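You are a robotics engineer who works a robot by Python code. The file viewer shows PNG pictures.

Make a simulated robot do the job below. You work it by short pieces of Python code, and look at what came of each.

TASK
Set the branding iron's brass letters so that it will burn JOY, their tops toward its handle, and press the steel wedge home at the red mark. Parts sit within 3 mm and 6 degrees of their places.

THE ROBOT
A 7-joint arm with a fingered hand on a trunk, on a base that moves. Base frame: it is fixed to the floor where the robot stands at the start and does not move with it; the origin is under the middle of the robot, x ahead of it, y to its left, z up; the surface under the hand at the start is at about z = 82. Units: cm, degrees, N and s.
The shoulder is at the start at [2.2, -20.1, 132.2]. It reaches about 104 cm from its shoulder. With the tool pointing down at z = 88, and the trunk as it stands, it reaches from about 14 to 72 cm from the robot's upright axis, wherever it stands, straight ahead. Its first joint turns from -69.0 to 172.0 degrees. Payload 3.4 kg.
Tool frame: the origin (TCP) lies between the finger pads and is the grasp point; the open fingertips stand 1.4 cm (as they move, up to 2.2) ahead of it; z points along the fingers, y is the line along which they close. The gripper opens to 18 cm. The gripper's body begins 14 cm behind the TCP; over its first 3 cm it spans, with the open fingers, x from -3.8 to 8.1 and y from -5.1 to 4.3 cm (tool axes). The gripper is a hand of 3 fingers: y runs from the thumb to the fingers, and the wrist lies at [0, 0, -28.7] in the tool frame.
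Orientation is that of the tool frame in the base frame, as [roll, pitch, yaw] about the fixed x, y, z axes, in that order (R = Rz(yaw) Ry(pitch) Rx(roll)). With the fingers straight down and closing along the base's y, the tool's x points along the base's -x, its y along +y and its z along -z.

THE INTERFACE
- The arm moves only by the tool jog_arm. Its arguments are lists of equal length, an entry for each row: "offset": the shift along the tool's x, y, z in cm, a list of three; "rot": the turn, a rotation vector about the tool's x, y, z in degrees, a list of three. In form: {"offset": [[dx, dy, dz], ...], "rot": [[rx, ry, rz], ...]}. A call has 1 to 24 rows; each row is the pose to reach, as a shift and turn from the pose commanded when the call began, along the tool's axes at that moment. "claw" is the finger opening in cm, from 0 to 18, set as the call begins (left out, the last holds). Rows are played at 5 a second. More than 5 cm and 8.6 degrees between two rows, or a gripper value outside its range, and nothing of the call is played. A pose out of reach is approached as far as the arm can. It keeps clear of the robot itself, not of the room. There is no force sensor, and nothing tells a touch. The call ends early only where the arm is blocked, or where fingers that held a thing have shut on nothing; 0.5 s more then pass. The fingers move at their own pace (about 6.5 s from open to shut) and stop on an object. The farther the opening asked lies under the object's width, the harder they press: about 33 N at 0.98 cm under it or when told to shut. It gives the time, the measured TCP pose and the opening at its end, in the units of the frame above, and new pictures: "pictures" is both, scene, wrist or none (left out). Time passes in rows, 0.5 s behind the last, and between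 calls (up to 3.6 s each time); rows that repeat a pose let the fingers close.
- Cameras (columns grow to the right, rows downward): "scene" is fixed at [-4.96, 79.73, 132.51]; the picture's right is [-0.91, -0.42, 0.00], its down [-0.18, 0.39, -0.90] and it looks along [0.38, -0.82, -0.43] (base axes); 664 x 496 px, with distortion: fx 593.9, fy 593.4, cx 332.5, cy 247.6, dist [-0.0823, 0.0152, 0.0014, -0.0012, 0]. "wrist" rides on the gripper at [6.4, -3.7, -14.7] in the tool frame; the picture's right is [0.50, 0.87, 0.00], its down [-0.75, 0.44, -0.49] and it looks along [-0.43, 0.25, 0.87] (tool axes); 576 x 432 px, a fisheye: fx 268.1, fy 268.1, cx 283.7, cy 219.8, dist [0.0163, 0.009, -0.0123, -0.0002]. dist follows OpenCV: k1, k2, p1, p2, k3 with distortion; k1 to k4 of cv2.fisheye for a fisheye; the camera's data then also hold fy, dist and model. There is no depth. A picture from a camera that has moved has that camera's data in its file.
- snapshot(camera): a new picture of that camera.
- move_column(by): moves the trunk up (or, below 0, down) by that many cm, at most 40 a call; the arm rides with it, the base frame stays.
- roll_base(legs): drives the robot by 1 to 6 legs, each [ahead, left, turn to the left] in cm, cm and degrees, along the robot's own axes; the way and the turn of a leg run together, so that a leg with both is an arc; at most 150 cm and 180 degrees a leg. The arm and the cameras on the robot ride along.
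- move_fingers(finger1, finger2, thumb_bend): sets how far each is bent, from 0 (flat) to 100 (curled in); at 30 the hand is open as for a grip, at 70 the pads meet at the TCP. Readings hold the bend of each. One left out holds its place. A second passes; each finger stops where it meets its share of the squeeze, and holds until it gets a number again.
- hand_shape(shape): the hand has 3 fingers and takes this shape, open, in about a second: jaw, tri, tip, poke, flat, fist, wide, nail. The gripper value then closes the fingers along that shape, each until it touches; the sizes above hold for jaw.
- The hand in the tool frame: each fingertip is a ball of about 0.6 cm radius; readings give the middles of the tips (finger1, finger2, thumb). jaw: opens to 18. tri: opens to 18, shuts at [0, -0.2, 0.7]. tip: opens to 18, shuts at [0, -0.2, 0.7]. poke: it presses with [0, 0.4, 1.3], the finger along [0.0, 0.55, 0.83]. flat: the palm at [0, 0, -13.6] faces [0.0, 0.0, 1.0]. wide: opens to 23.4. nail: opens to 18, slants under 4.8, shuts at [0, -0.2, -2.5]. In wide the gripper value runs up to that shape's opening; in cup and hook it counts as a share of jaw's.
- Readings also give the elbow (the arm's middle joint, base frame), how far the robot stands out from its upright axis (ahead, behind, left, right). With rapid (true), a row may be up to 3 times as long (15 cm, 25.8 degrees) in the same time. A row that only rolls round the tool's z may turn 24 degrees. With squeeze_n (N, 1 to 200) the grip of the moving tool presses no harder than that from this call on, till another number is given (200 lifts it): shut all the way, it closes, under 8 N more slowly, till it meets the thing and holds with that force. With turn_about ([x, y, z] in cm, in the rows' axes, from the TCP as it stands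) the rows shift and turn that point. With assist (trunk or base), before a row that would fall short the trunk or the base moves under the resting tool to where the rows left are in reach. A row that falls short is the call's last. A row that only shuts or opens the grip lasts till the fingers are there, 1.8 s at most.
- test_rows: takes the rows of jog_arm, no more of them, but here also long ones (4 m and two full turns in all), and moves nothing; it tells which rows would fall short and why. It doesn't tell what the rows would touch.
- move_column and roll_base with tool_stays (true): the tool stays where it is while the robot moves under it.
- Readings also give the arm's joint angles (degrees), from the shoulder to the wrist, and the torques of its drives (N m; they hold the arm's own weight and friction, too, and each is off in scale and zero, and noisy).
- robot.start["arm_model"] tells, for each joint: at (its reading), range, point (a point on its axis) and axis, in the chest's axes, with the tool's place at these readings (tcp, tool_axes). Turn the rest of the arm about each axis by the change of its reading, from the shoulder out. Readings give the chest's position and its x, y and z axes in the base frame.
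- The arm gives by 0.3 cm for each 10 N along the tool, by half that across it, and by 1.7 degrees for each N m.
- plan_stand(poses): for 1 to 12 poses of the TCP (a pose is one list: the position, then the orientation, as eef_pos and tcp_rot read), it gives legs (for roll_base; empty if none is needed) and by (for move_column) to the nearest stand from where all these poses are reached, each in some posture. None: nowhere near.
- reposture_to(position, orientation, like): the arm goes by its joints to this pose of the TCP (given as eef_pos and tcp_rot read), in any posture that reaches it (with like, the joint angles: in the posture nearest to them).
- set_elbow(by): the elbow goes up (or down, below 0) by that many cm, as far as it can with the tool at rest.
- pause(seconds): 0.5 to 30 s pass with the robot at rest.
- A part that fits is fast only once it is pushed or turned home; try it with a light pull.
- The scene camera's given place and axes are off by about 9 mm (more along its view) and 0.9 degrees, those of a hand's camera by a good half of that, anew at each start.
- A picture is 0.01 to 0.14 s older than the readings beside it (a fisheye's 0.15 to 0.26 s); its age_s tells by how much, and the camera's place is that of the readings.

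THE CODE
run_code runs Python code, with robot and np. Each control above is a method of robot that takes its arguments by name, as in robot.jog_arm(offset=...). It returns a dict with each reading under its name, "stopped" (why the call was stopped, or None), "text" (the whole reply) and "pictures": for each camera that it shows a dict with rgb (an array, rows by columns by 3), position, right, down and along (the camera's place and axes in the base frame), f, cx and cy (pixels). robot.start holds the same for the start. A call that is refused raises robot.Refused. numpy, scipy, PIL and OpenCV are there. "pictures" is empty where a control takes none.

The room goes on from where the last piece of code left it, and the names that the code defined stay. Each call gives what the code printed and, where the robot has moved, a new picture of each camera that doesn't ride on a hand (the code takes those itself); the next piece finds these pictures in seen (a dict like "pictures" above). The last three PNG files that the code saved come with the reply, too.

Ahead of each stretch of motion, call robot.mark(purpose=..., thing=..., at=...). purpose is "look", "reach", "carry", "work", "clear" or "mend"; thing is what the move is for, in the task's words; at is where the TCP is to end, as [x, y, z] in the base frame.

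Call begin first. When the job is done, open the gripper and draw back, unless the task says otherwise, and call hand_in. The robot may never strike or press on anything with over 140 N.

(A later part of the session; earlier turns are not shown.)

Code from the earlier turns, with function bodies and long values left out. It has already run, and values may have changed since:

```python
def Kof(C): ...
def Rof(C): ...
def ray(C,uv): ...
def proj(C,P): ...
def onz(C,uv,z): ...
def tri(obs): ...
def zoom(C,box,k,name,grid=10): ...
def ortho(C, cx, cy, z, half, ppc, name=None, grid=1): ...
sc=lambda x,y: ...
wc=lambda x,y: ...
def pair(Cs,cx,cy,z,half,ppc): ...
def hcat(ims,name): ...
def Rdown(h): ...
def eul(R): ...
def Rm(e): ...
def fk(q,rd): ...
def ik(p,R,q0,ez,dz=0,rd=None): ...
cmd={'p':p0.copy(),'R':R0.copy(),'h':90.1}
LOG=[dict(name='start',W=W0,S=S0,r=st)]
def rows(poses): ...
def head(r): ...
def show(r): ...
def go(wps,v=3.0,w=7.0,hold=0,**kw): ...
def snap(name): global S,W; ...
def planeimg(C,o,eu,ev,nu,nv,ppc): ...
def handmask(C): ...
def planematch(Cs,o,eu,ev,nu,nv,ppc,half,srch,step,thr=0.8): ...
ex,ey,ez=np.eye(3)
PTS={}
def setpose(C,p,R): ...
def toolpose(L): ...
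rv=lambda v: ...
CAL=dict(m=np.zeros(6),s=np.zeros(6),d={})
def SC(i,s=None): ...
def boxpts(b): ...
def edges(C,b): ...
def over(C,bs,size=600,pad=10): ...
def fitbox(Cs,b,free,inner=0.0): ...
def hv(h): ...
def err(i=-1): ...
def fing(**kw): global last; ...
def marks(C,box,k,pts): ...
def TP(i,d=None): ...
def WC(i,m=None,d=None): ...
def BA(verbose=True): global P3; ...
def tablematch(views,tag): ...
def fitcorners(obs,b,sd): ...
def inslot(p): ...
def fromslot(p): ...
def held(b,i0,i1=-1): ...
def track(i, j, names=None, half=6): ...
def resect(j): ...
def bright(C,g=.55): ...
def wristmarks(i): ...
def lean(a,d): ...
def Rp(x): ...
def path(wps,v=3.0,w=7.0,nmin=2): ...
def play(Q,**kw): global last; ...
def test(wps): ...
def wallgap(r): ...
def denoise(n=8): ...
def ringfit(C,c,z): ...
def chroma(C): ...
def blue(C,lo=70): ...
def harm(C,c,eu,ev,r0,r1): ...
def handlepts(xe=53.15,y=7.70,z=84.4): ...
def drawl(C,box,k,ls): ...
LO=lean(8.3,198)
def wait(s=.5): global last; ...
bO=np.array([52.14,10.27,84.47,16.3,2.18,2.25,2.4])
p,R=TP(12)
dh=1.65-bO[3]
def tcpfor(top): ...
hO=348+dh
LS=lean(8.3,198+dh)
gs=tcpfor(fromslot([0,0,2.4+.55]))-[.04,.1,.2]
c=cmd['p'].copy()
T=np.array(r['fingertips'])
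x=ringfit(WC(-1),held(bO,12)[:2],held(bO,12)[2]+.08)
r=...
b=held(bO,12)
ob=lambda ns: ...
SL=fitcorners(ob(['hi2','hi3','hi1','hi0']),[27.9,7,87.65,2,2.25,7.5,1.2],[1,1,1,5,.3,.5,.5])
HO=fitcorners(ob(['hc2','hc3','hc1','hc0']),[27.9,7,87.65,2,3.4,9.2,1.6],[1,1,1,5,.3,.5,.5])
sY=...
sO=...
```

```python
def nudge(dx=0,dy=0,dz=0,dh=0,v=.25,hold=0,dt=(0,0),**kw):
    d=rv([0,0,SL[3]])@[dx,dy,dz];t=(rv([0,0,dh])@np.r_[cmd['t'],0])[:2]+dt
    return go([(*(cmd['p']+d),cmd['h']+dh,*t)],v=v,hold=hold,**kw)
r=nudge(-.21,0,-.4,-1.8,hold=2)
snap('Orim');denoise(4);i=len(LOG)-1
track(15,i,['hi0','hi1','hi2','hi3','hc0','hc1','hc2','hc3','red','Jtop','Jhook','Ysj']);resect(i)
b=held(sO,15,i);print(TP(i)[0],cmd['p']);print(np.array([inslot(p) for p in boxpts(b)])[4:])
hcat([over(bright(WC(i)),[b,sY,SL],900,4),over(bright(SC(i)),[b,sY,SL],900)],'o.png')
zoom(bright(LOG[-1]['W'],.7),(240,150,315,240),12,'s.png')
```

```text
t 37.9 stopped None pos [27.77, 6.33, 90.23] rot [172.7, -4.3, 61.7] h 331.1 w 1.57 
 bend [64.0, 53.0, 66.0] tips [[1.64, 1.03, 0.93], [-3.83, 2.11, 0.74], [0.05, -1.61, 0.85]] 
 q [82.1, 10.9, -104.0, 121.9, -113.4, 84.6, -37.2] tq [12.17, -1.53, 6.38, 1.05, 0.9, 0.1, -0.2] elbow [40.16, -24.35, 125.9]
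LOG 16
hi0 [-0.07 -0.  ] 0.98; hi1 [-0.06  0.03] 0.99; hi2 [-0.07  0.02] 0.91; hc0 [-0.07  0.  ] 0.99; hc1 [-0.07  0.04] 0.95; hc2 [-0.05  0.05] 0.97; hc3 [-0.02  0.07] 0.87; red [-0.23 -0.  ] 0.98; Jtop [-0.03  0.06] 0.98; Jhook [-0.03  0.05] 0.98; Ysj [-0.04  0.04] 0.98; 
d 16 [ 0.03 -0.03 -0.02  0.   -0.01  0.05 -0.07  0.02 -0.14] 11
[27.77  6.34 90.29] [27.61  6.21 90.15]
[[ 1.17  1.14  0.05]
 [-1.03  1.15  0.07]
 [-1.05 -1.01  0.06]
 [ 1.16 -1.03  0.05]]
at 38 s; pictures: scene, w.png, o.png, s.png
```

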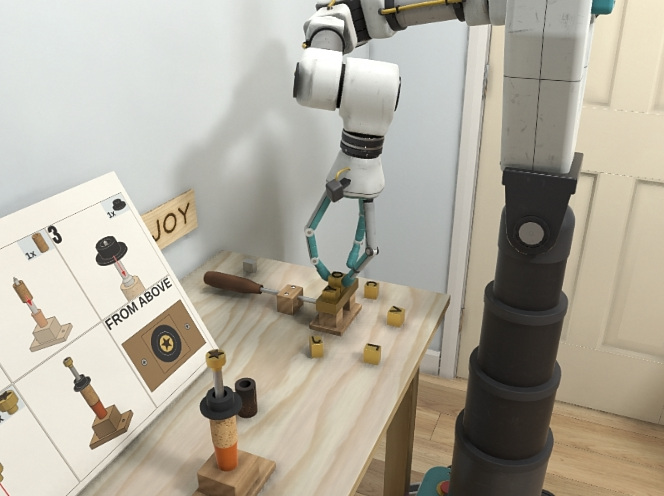

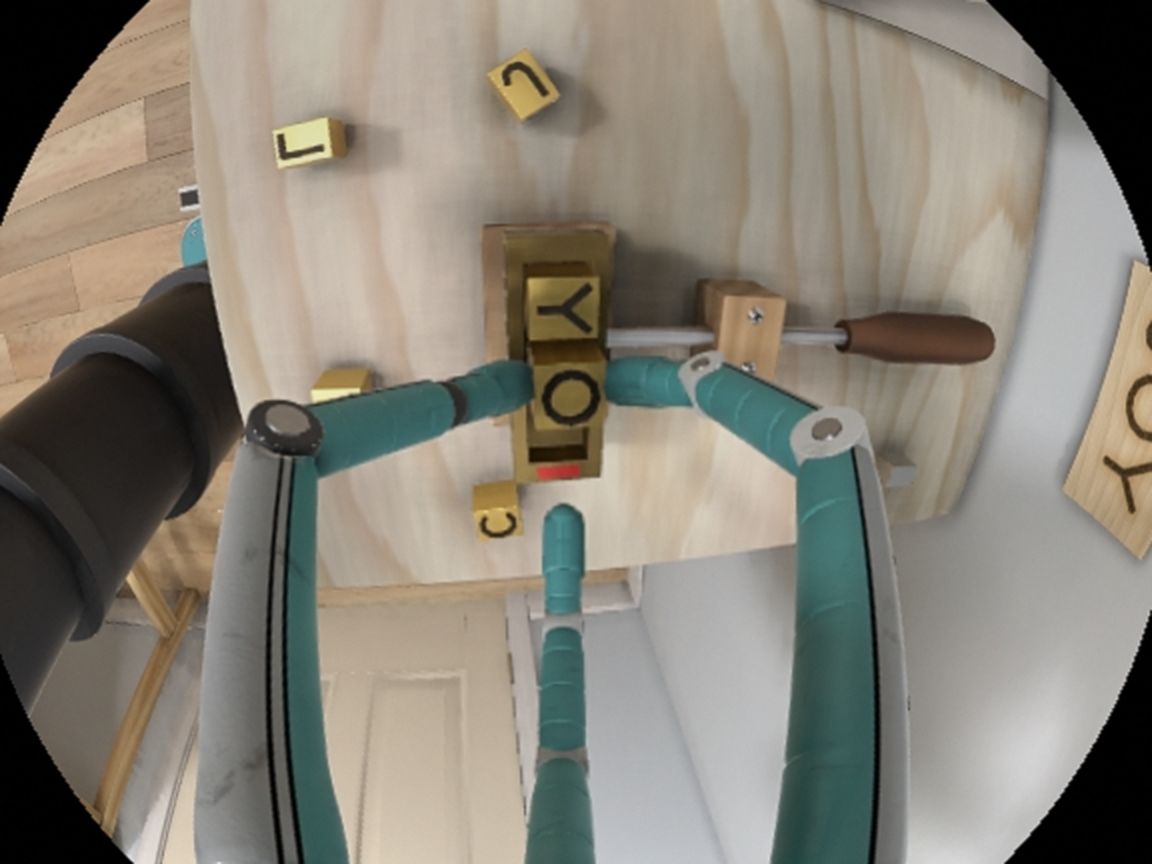

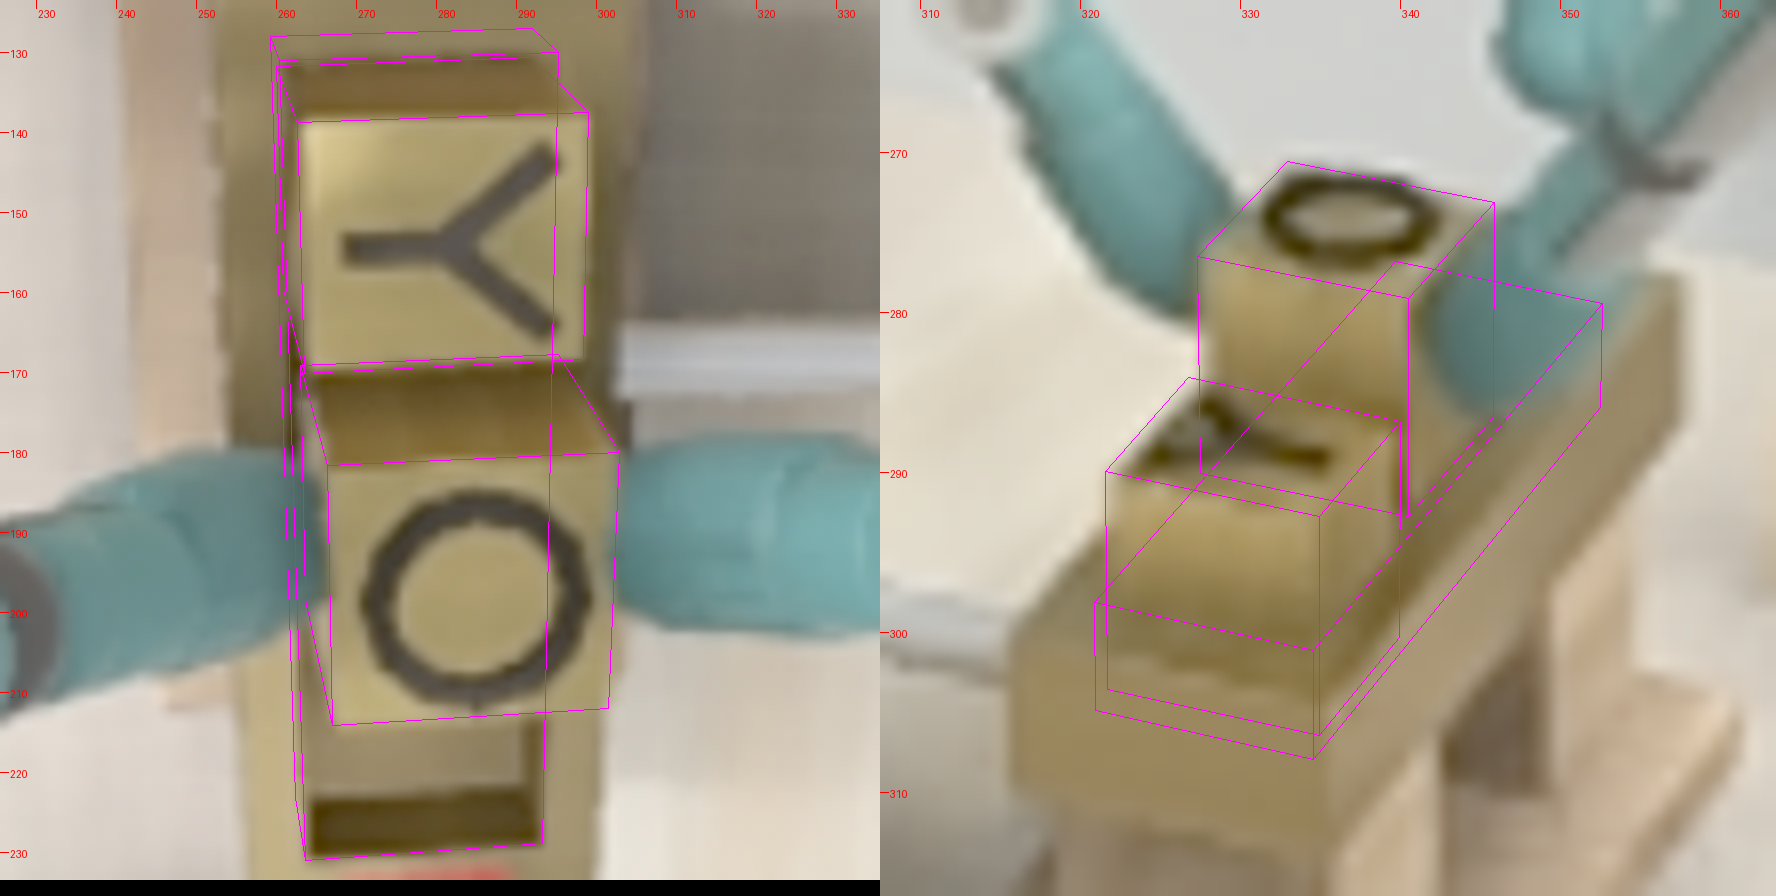

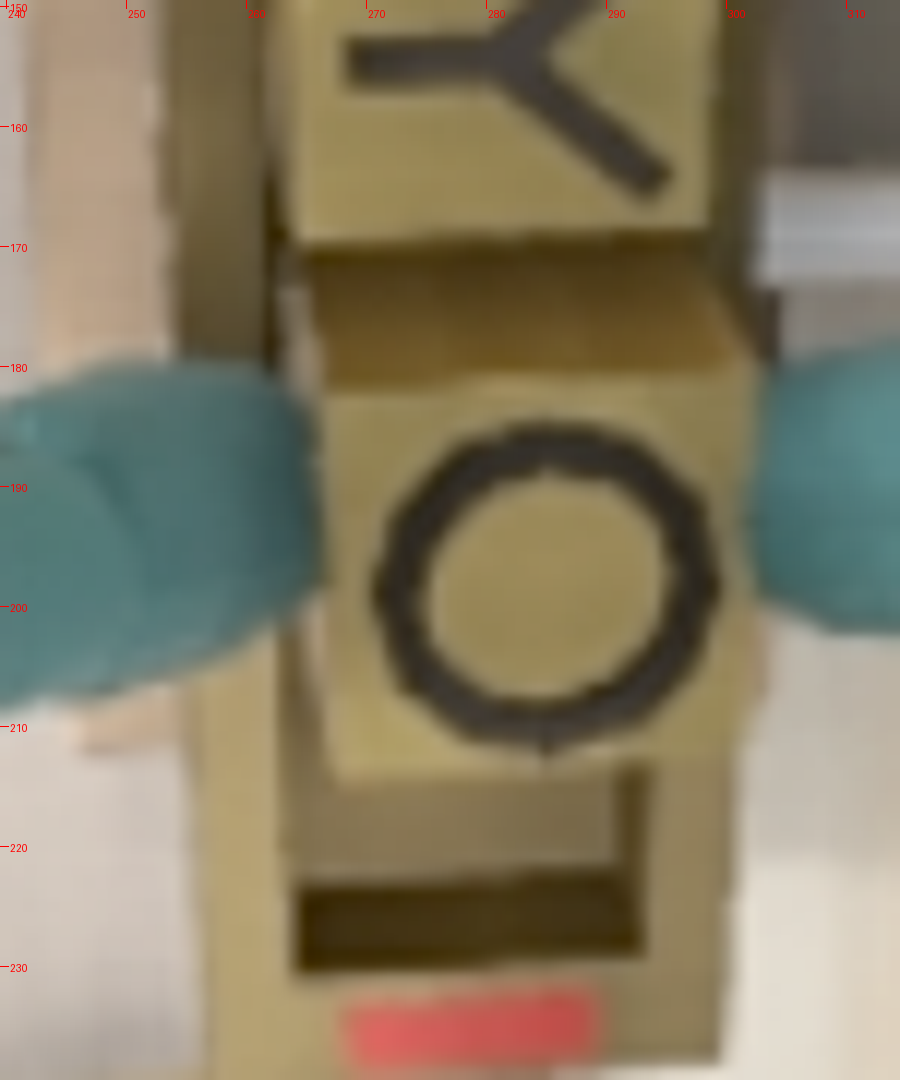

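```python
LM=['hi0','hi1','hi2','hi3','hc0','hc1','hc2','hc3','Jtop','Jhook']
def rel(steps,v=.25,hold=0,**kw):
    return go([(*(cmd['p']+rv([0,0,SL[3]])@np.array(s,float)),cmd['h'],*cmd['t']) for s in steps],v=v,hold=hold,**kw)
def check(name,b0,i0,others=(),lm=None,box=(235,120,325,250)):
    snap(name);denoise(4);i=len(LOG)-1
    track(15,i,lm or LM);resect(i)
    b=held(b0,i0,i);print(TP(i)[0],cmd['p']);print(np.array([inslot(p) for p in boxpts(b)])[4:])
    hcat([over(bright(WC(i)),[b,*others,SL],900,4),over(bright(SC(i)),[b,*others,SL],900)],'o.png')
    hcat([zoom(bright(LOG[-1]['W'],.7),box,8,None),zoom(bright(LOG[-1]['S'],.7),(310,258,368,318),17,None)],'s.png');return b
r=rel([(-.07,-.03,-.02),(-.07,-.05,-.45)],v=.12,hold=1)
b=check('Oin1',sO,15,[sY])
```

```text
t 39.8 stopped None pos [27.56, 6.27, 89.92] rot [172.8, -4.4, 61.5] h 330.9 w 1.59 
 bend [64.0, 53.0, 66.0] tips [[1.64, 1.03, 0.93], [-3.83, 2.11, 0.74], [0.05, -1.61, 0.85]] 
 q [81.8, 10.9, -104.4, 122.0, -114.0, 84.4, -37.0] tq [11.84, -0.94, 5.6, 1.35, 1.35, -0.09, -0.26] elbow [40.09, -24.19, 125.59]
LOG 17
hi0 [-0.06  0.01] 0.98; hi1 [-0.07  0.02] 0.99; hi2 [-0.06  0.06] 0.95; hi3 [-0.09  0.09] 0.87; hc0 [-0.07  0.01] 0.99; hc1 [-0.1   0.07] 0.91; hc2 [-0.1   0.06] 0.96; hc3 [-0.08  0.08] 0.86; Jtop [-0.07  0.06] 0.98; Jhook [-0.08  0.08] 0.98; 
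d 17 [ 0.05 -0.06 -0.03  0.04 -0.    0.   -0.08  0.05 -0.04] 10
[27.64  6.22 89.9 ] [27.54  6.16 89.7 ]
[[ 1.04  1.02 -0.34]
 [-1.16  1.04 -0.32]
 [-1.18 -1.12 -0.32]
 [ 1.02 -1.14 -0.34]]
at 40 s; pictures: scene, w.png, o.png, s.png
```

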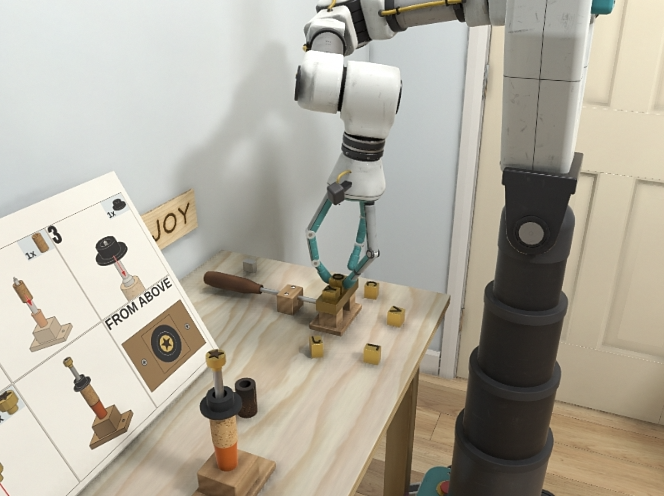

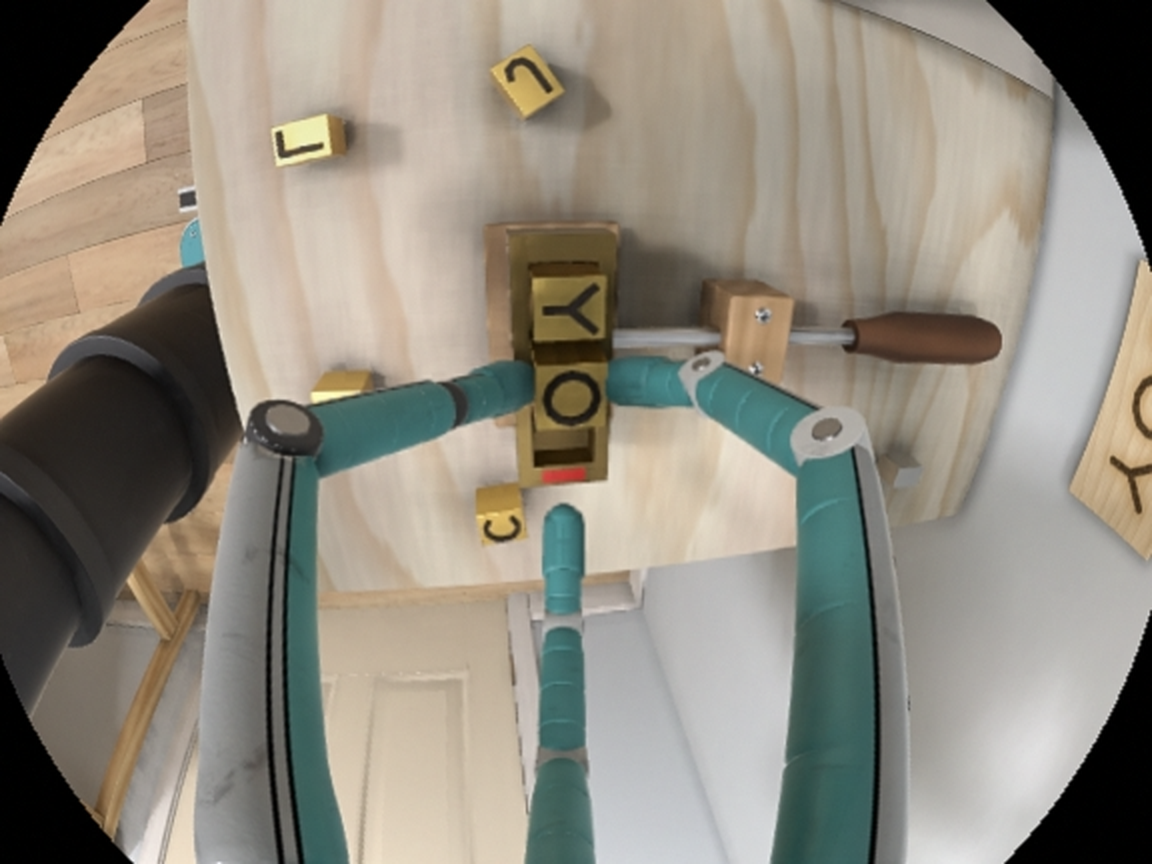

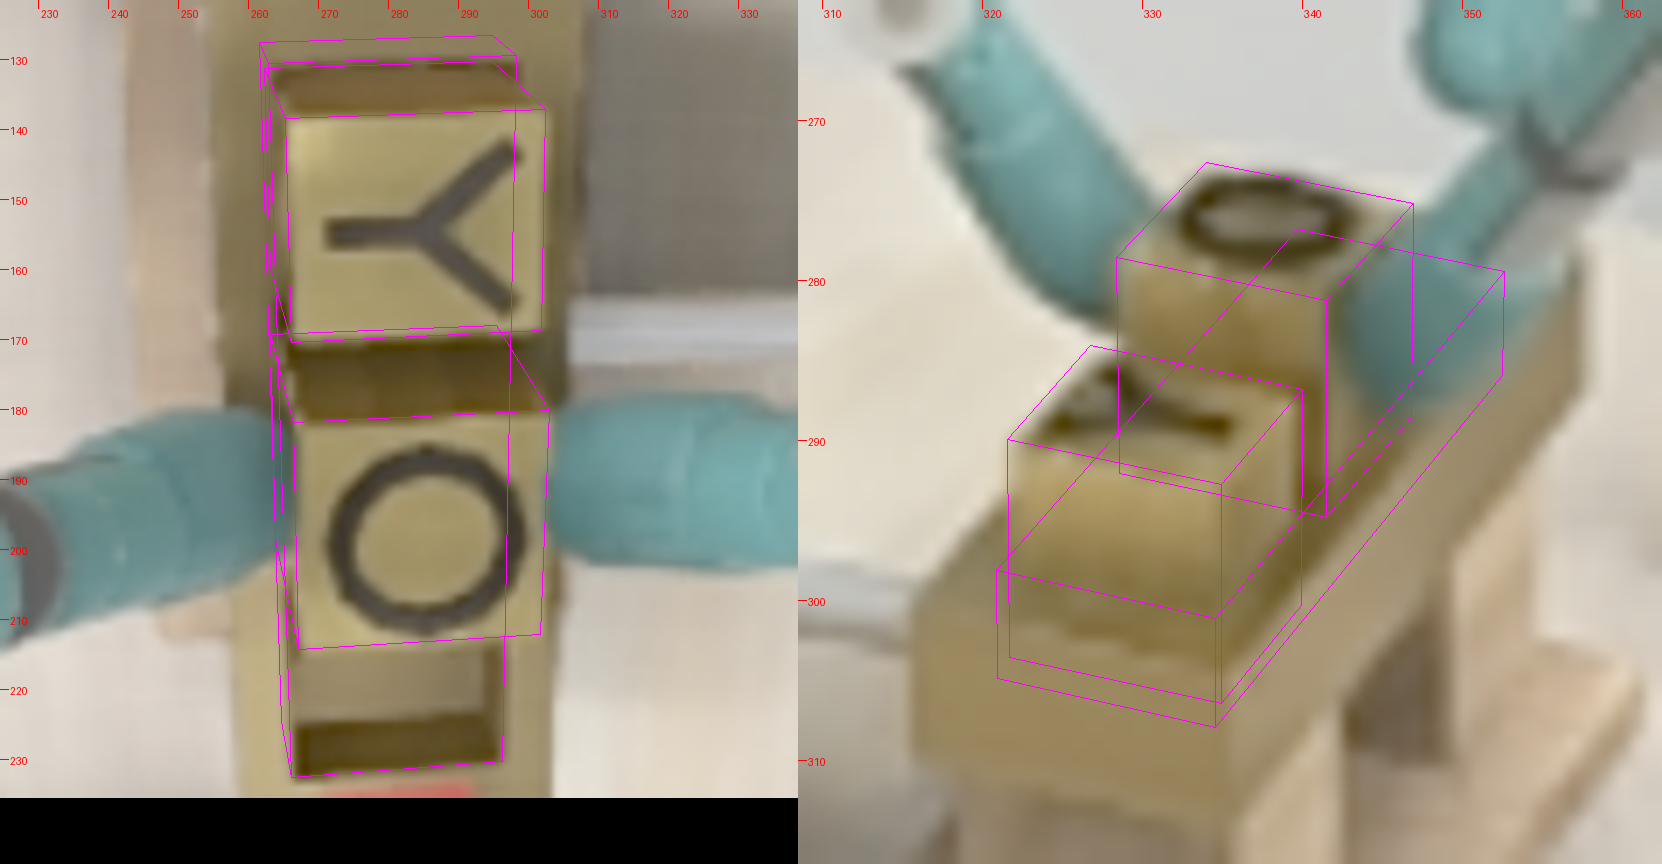

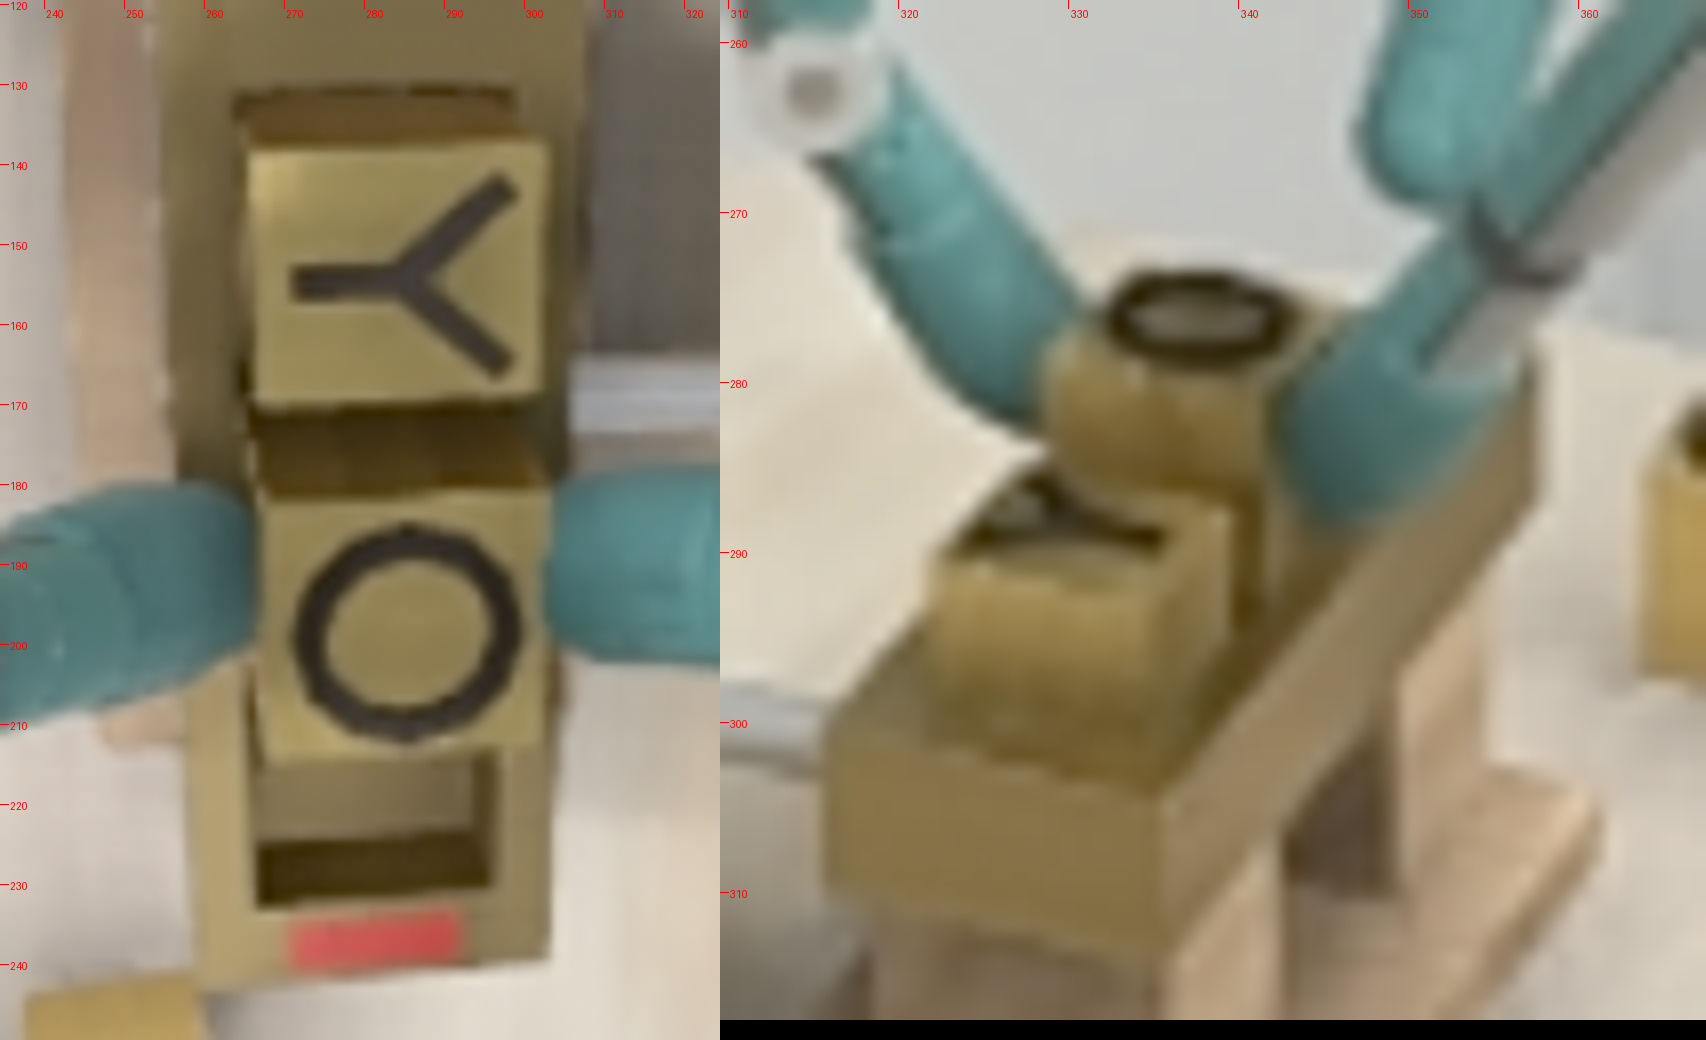

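```python
r=rel([(.03,.2,-.5),(.04,.64,-.5)],v=.2,hold=1)
b=check('Oin2',sO,15,[sY])
```

```text
t 41.5 stopped None pos [27.57, 6.94, 89.35] rot [172.7, -4.4, 61.6] h 331.0 w 1.59 
 bend [64.0, 53.0, 66.0] tips [[1.64, 1.03, 0.93], [-3.83, 2.11, 0.74], [0.05, -1.61, 0.85]] 
 q [81.2, 9.8, -104.7, 120.8, -114.4, 84.3, -36.9] tq [11.69, -2.28, 6.19, 1.29, 1.32, -0.34, -0.28] elbow [40.17, -23.21, 125.16]
LOG 18
hi0 [-0.07  0.13] 0.94; hi1 [-0.06  0.14] 0.98; hi2 [-0.07  0.23] 0.89; hc0 [-0.06  0.12] 0.99; hc2 [-0.19  0.3 ] 0.93; Jtop [-0.06  0.15] 0.99; Jhook [-0.05  0.15] 0.99; 
d 18 [ 0.05 -0.15 -0.    0.06  0.01 -0.01 -0.09  0.02 -0.01] 7
[27.63  6.81 89.34] [27.56  6.8  89.2 ]
[[ 1.05  1.61 -0.9 ]
 [-1.15  1.63 -0.88]
 [-1.17 -0.54 -0.88]
 [ 1.03 -0.56 -0.9 ]]
at 41 s; pictures: scene, w.png, o.png, s.png
```

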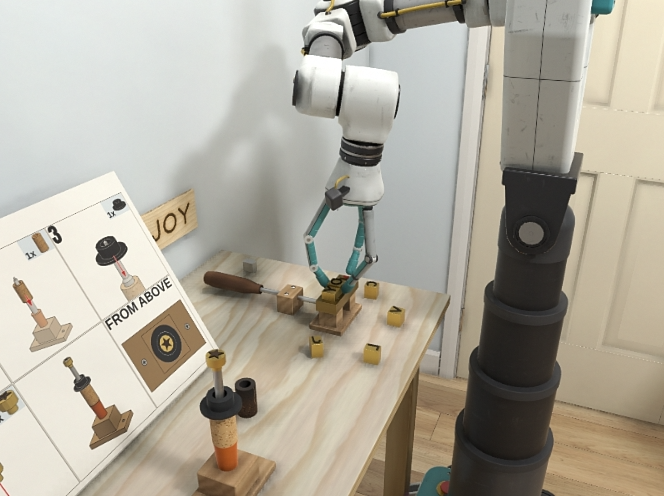

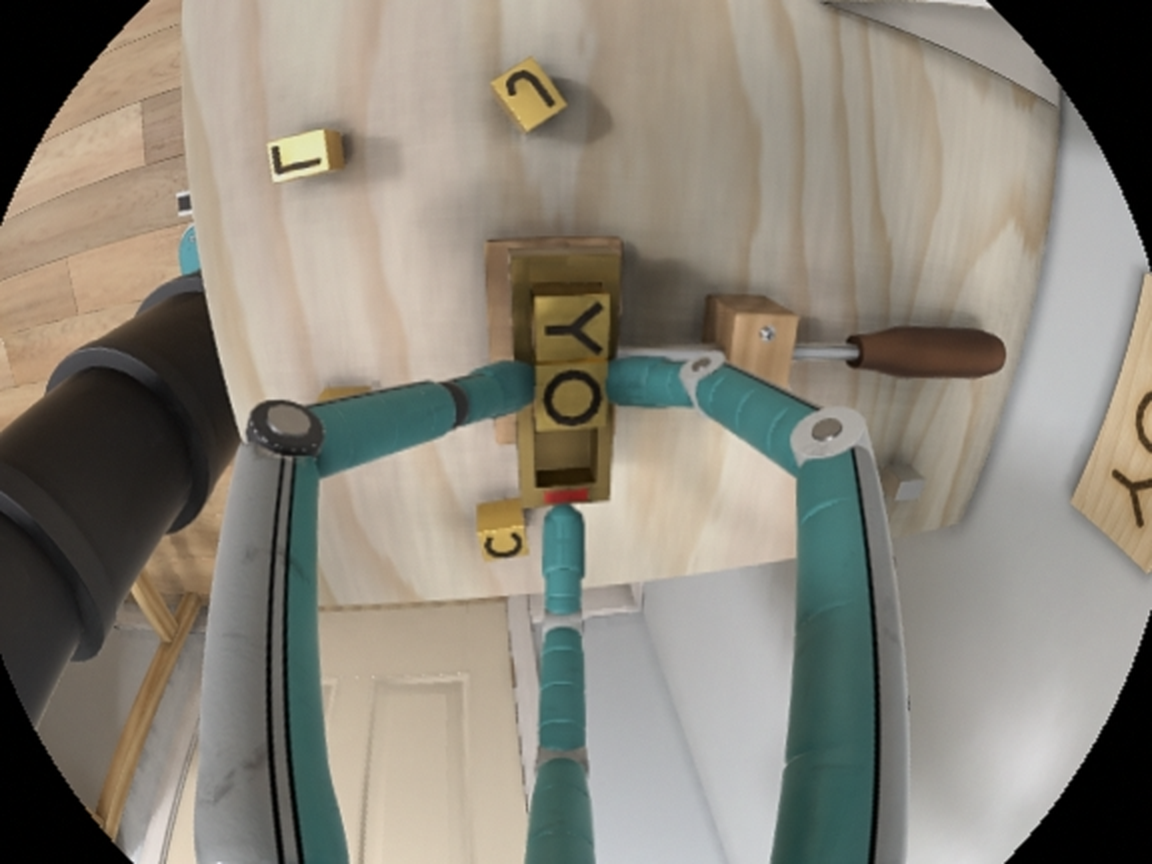

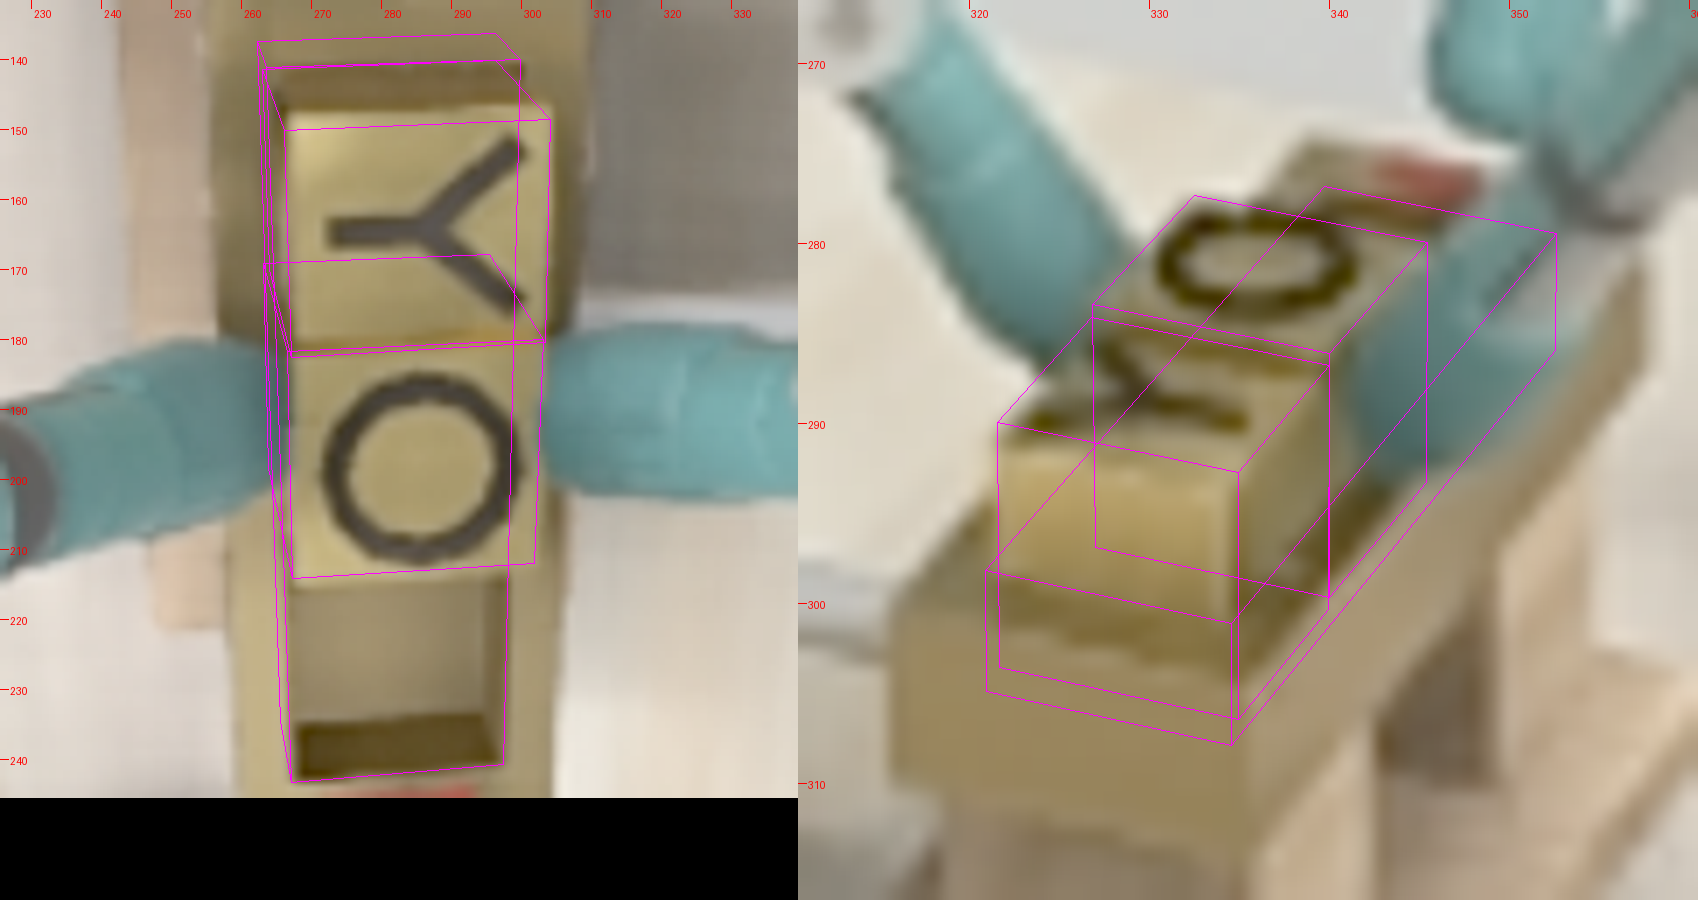

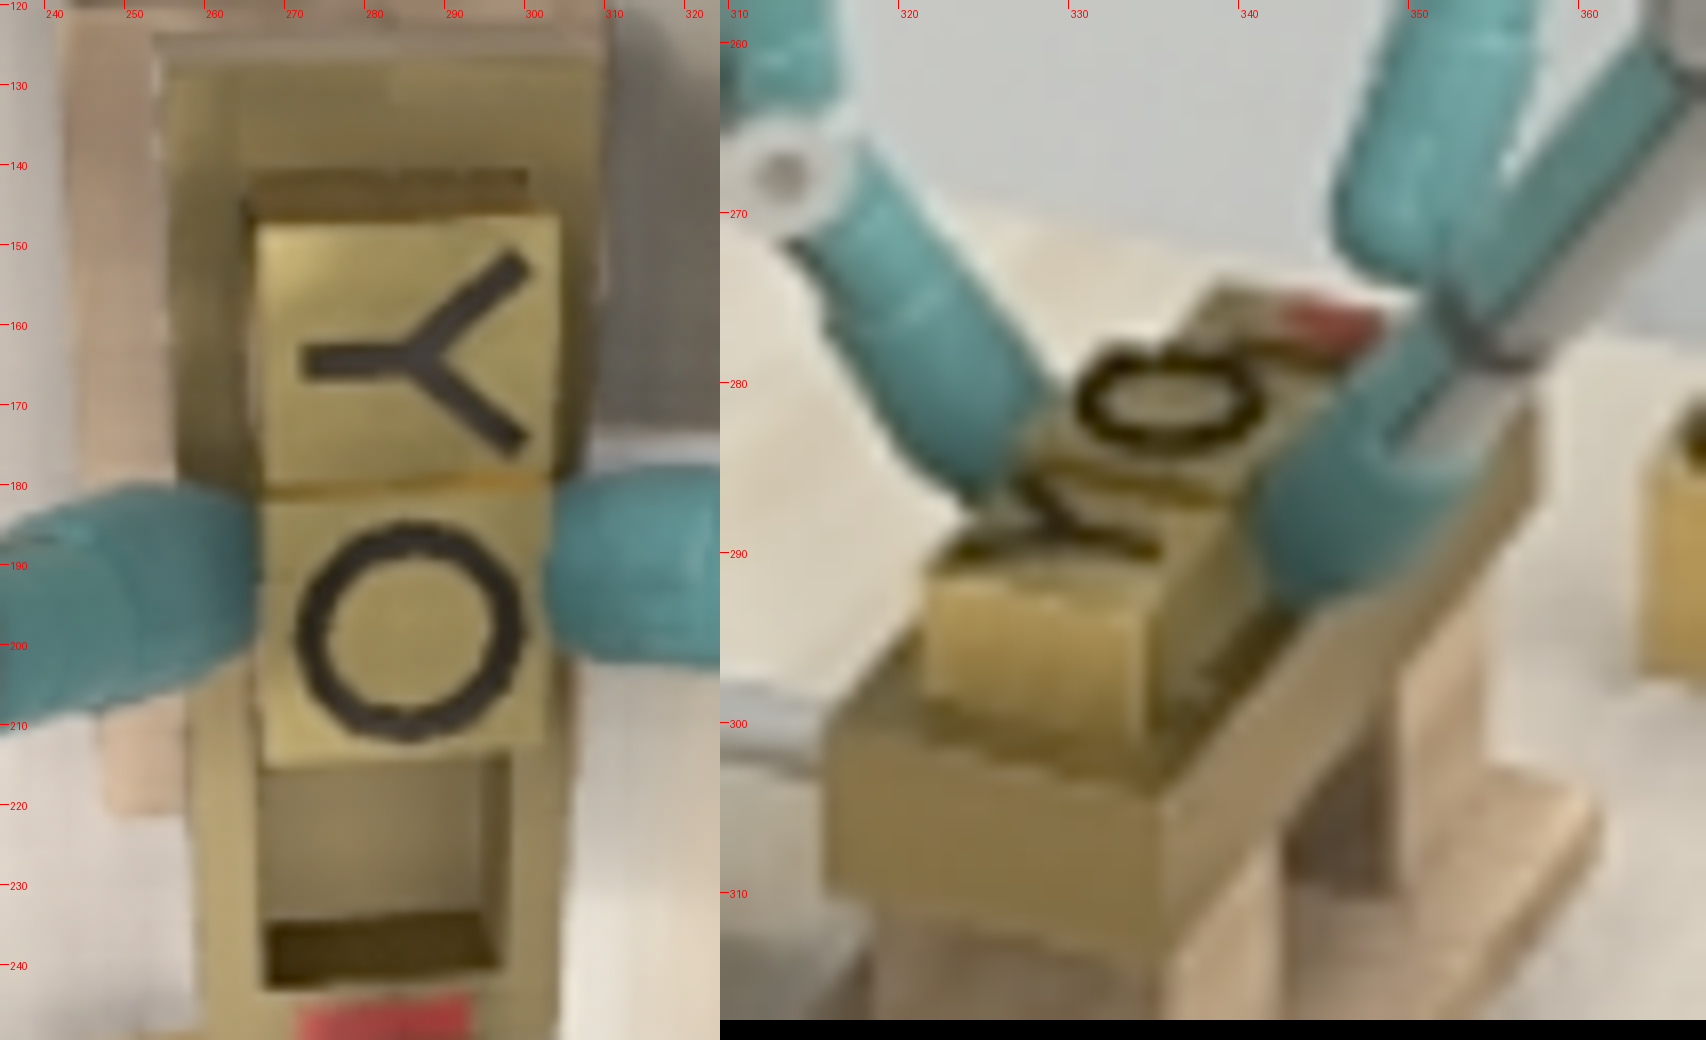

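```python
bJ=fitcorners([(WC(15),{0:(281,47),1:(265,24.3),2:(245.7,35.8),3:(262.3,59)}),(WC(5),{0:(216.3,129),1:(190.8,132),2:(194,151.8),3:(218.7,149)})],[26.9,16.9,84.52,307,2.2,1.65,2.4],[1,1,.05,8,.2,.3,.1]);print(bJ)
robot.mark(purpose='clear',thing='brass letter O',at=[27.6,6.8,92.3])
r=fing(finger1=62,thumb_bend=62)
hJ=bJ[3]-30
gJ=bJ[:3]-.6*hv(bJ[3]+90)+[0,0,-.48+.78];g=gJ-[.05,.06,.18];print(gJ)
robot.mark(purpose='reach',thing='brass letter J',at=[float(x) for x in gJ.round(1)])
c=cmd['p'].copy()
wp=[(c[0],c[1],92,cmd['h']-1,*cmd['t']),(27,13,92.5,300,*(cmd['t']*.4)),(g[0],g[1],90,hJ+2,0,0),(g[0],g[1],87.3,hJ,0,0)]
T=np.array(r['fingertips'])
if np.linalg.norm(T[0]-T[2])>3.8 and test(wp):
    r=go(wp,v=1.8,w=7,claw=3.7,hold=1)
snap('aboveJ');print(err())
hcat([over(WC(-1),bJ,900,30),zoom(LOG[-1]['S'],(280,260,370,365),9,None)],'o.png')
```

```text
res [ 0.2  0.   0.1 -0.8 -0.3 -0.4 -0.4 -0.1 -0.1  0.2  0.6  0.4  0.7 -0.3
  0.3 -0.2]
[ 26.85  16.91  84.54 306.25   2.19   1.69   2.4 ]
t 42.3 stopped None pos [27.53, 6.97, 89.38] rot [172.7, -4.4, 61.7] h 331.1 w 2.74 
 bend [62.0, 53.0, 63.0] tips [[2.13, 1.31, 0.82], [-3.83, 2.11, 0.74], [-0.04, -2.39, 0.87]] 
 q [81.2, 9.8, -104.6, 120.8, -114.4, 84.3, -36.9] tq [12.65, -0.69, 6.01, 0.98, 0.94, -0.05, -0.26] elbow [40.17, -23.21, 125.16]
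[26.37 16.56 84.84]
every row is in reach
fingertips at the last pose, as now bent (base frame): [[28.6, 15.5, 86.6], [22.8, 14.0, 86.7], [26.1, 18.9, 86.6]]
t 45.6 stopped None pos [26.34, 16.5, 87.34] rot [179.9, 0.2, 6.2] h 276.2 w 3.57 
 bend [62.0, 62.0, 62.0] tips [[2.1, 1.12, 0.68], [-2.1, 1.31, 0.85], [0.01, -2.5, 0.79]] 
 q [70.8, -0.2, -97.2, 102.4, -110.8, 87.7, 8.1] tq [11.9, -4.6, 6.17, 1.58, 0.98, -0.17, -0.29] elbow [38.16, -16.65, 118.93]
LOG 19
(array([0.02, 0.03, 0.16]), array([-0.08,  0.09, -0.03]))
at 46 s; pictures: scene, w.png, o.png
```

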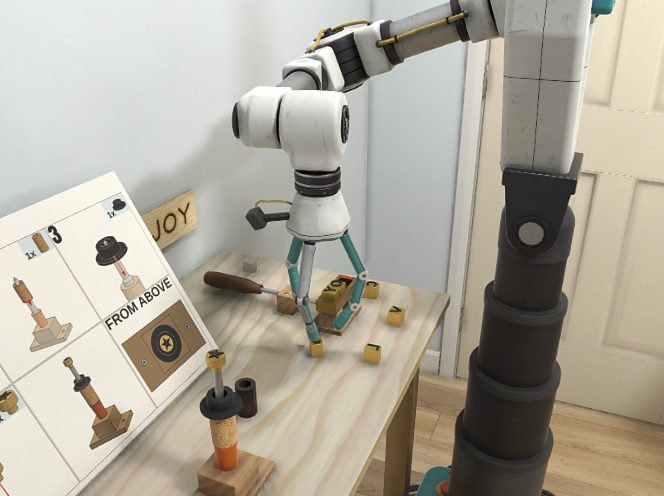

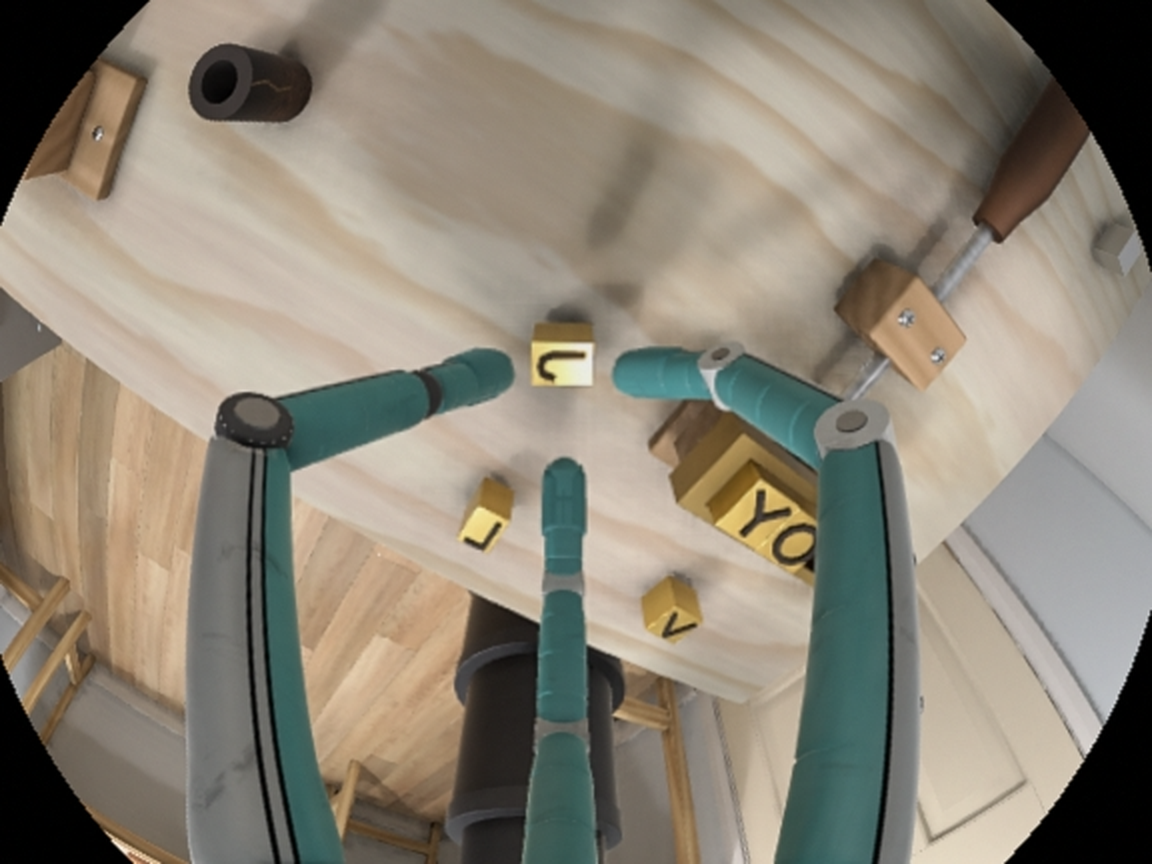

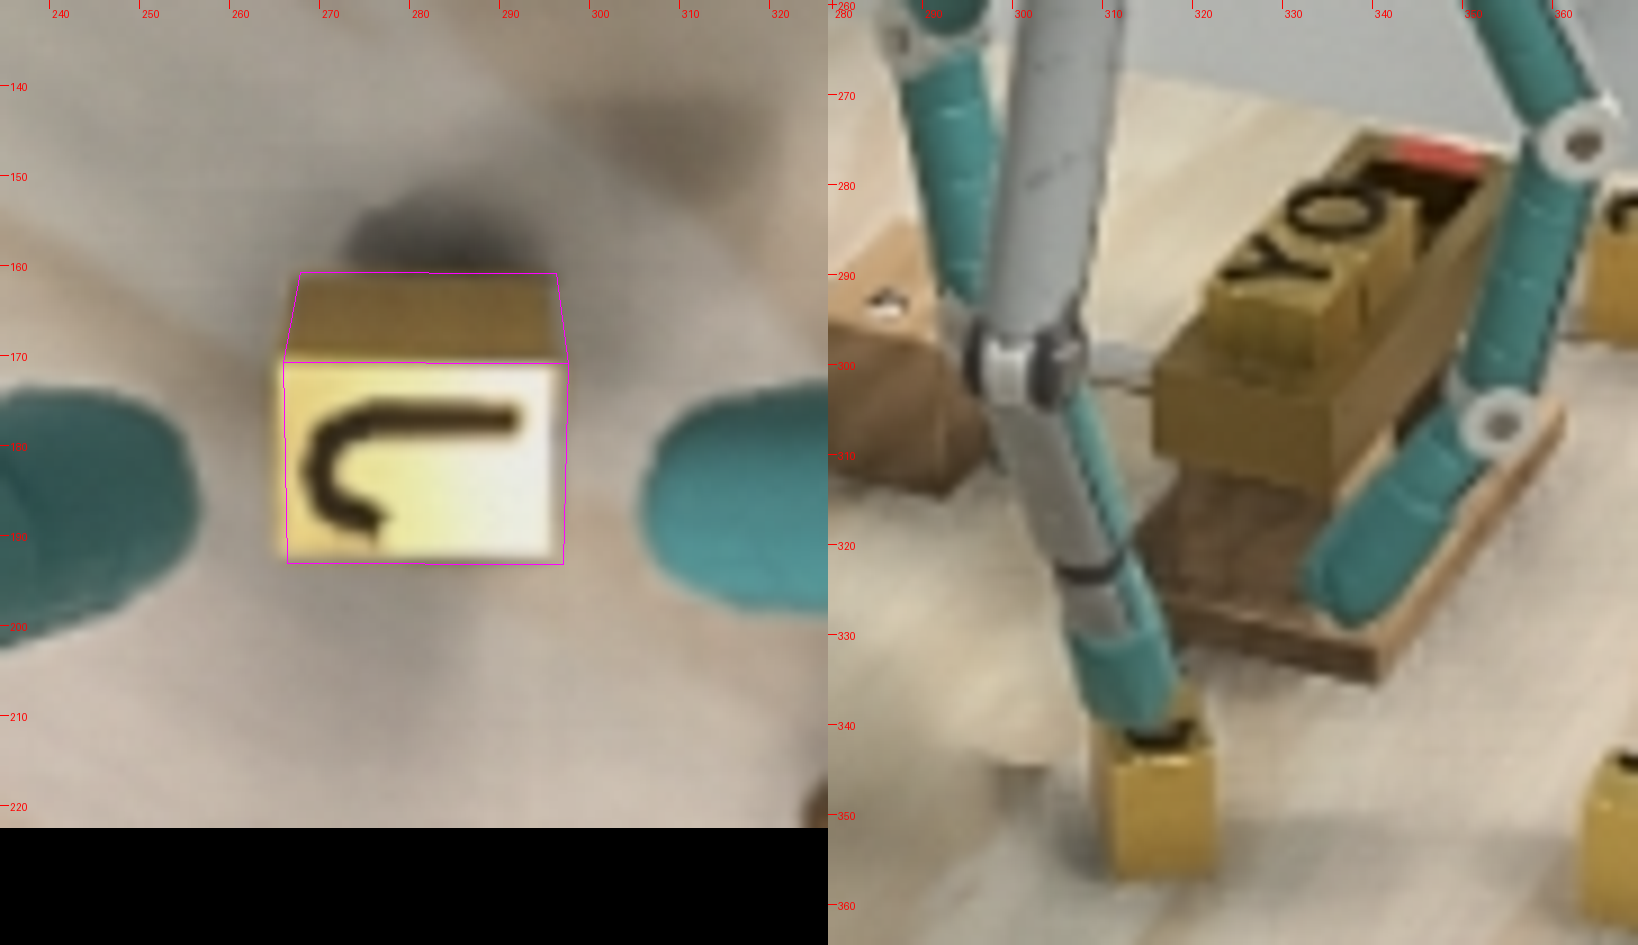

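```python
r=go([(g[0],g[1]+.04,g[2],hJ,0,0)],v=1.0)
r=fing(finger1=66.5,thumb_bend=66.5,finger2=69.5)
snap('gripJ');print(err())
hcat([over(WC(-1),bJ,900,30),over(SC(-1),bJ,900,25)],'o.png')
```

```text
t 47.1 stopped None pos [26.43, 16.65, 84.77] rot [179.9, 0.1, 6.2] h 276.2 w 3.57 
 bend [62.0, 62.0, 62.0] tips [[2.1, 1.12, 0.68], [-2.1, 1.31, 0.85], [0.01, -2.5, 0.79]] 
 q [69.0, -0.3, -99.2, 100.5, -113.0, 85.6, 7.3] tq [11.88, -4.05, 5.99, 1.61, 0.99, -0.19, -0.26] elbow [37.9, -16.91, 117.52]
t 48.4 stopped None pos [26.42, 16.64, 84.77] rot [179.9, 0.1, 6.2] h 276.2 w 1.56 
 bend [64.0, 68.0, 66.0] tips [[1.57, 1.01, 0.82], [-0.94, 0.52, 0.81], [-0.03, -1.65, 0.81]] 
 q [69.0, -0.3, -99.2, 100.5, -113.0, 85.6, 7.3] tq [12.39, -4.72, 6.14, 1.87, 0.95, -0.06, -0.23] elbow [37.9, -16.91, 117.52]
LOG 20
(array([0.06, 0.08, 0.21]), array([-0.11,  0.06, -0.  ]))
at 48 s; pictures: scene, w.png, o.png
```

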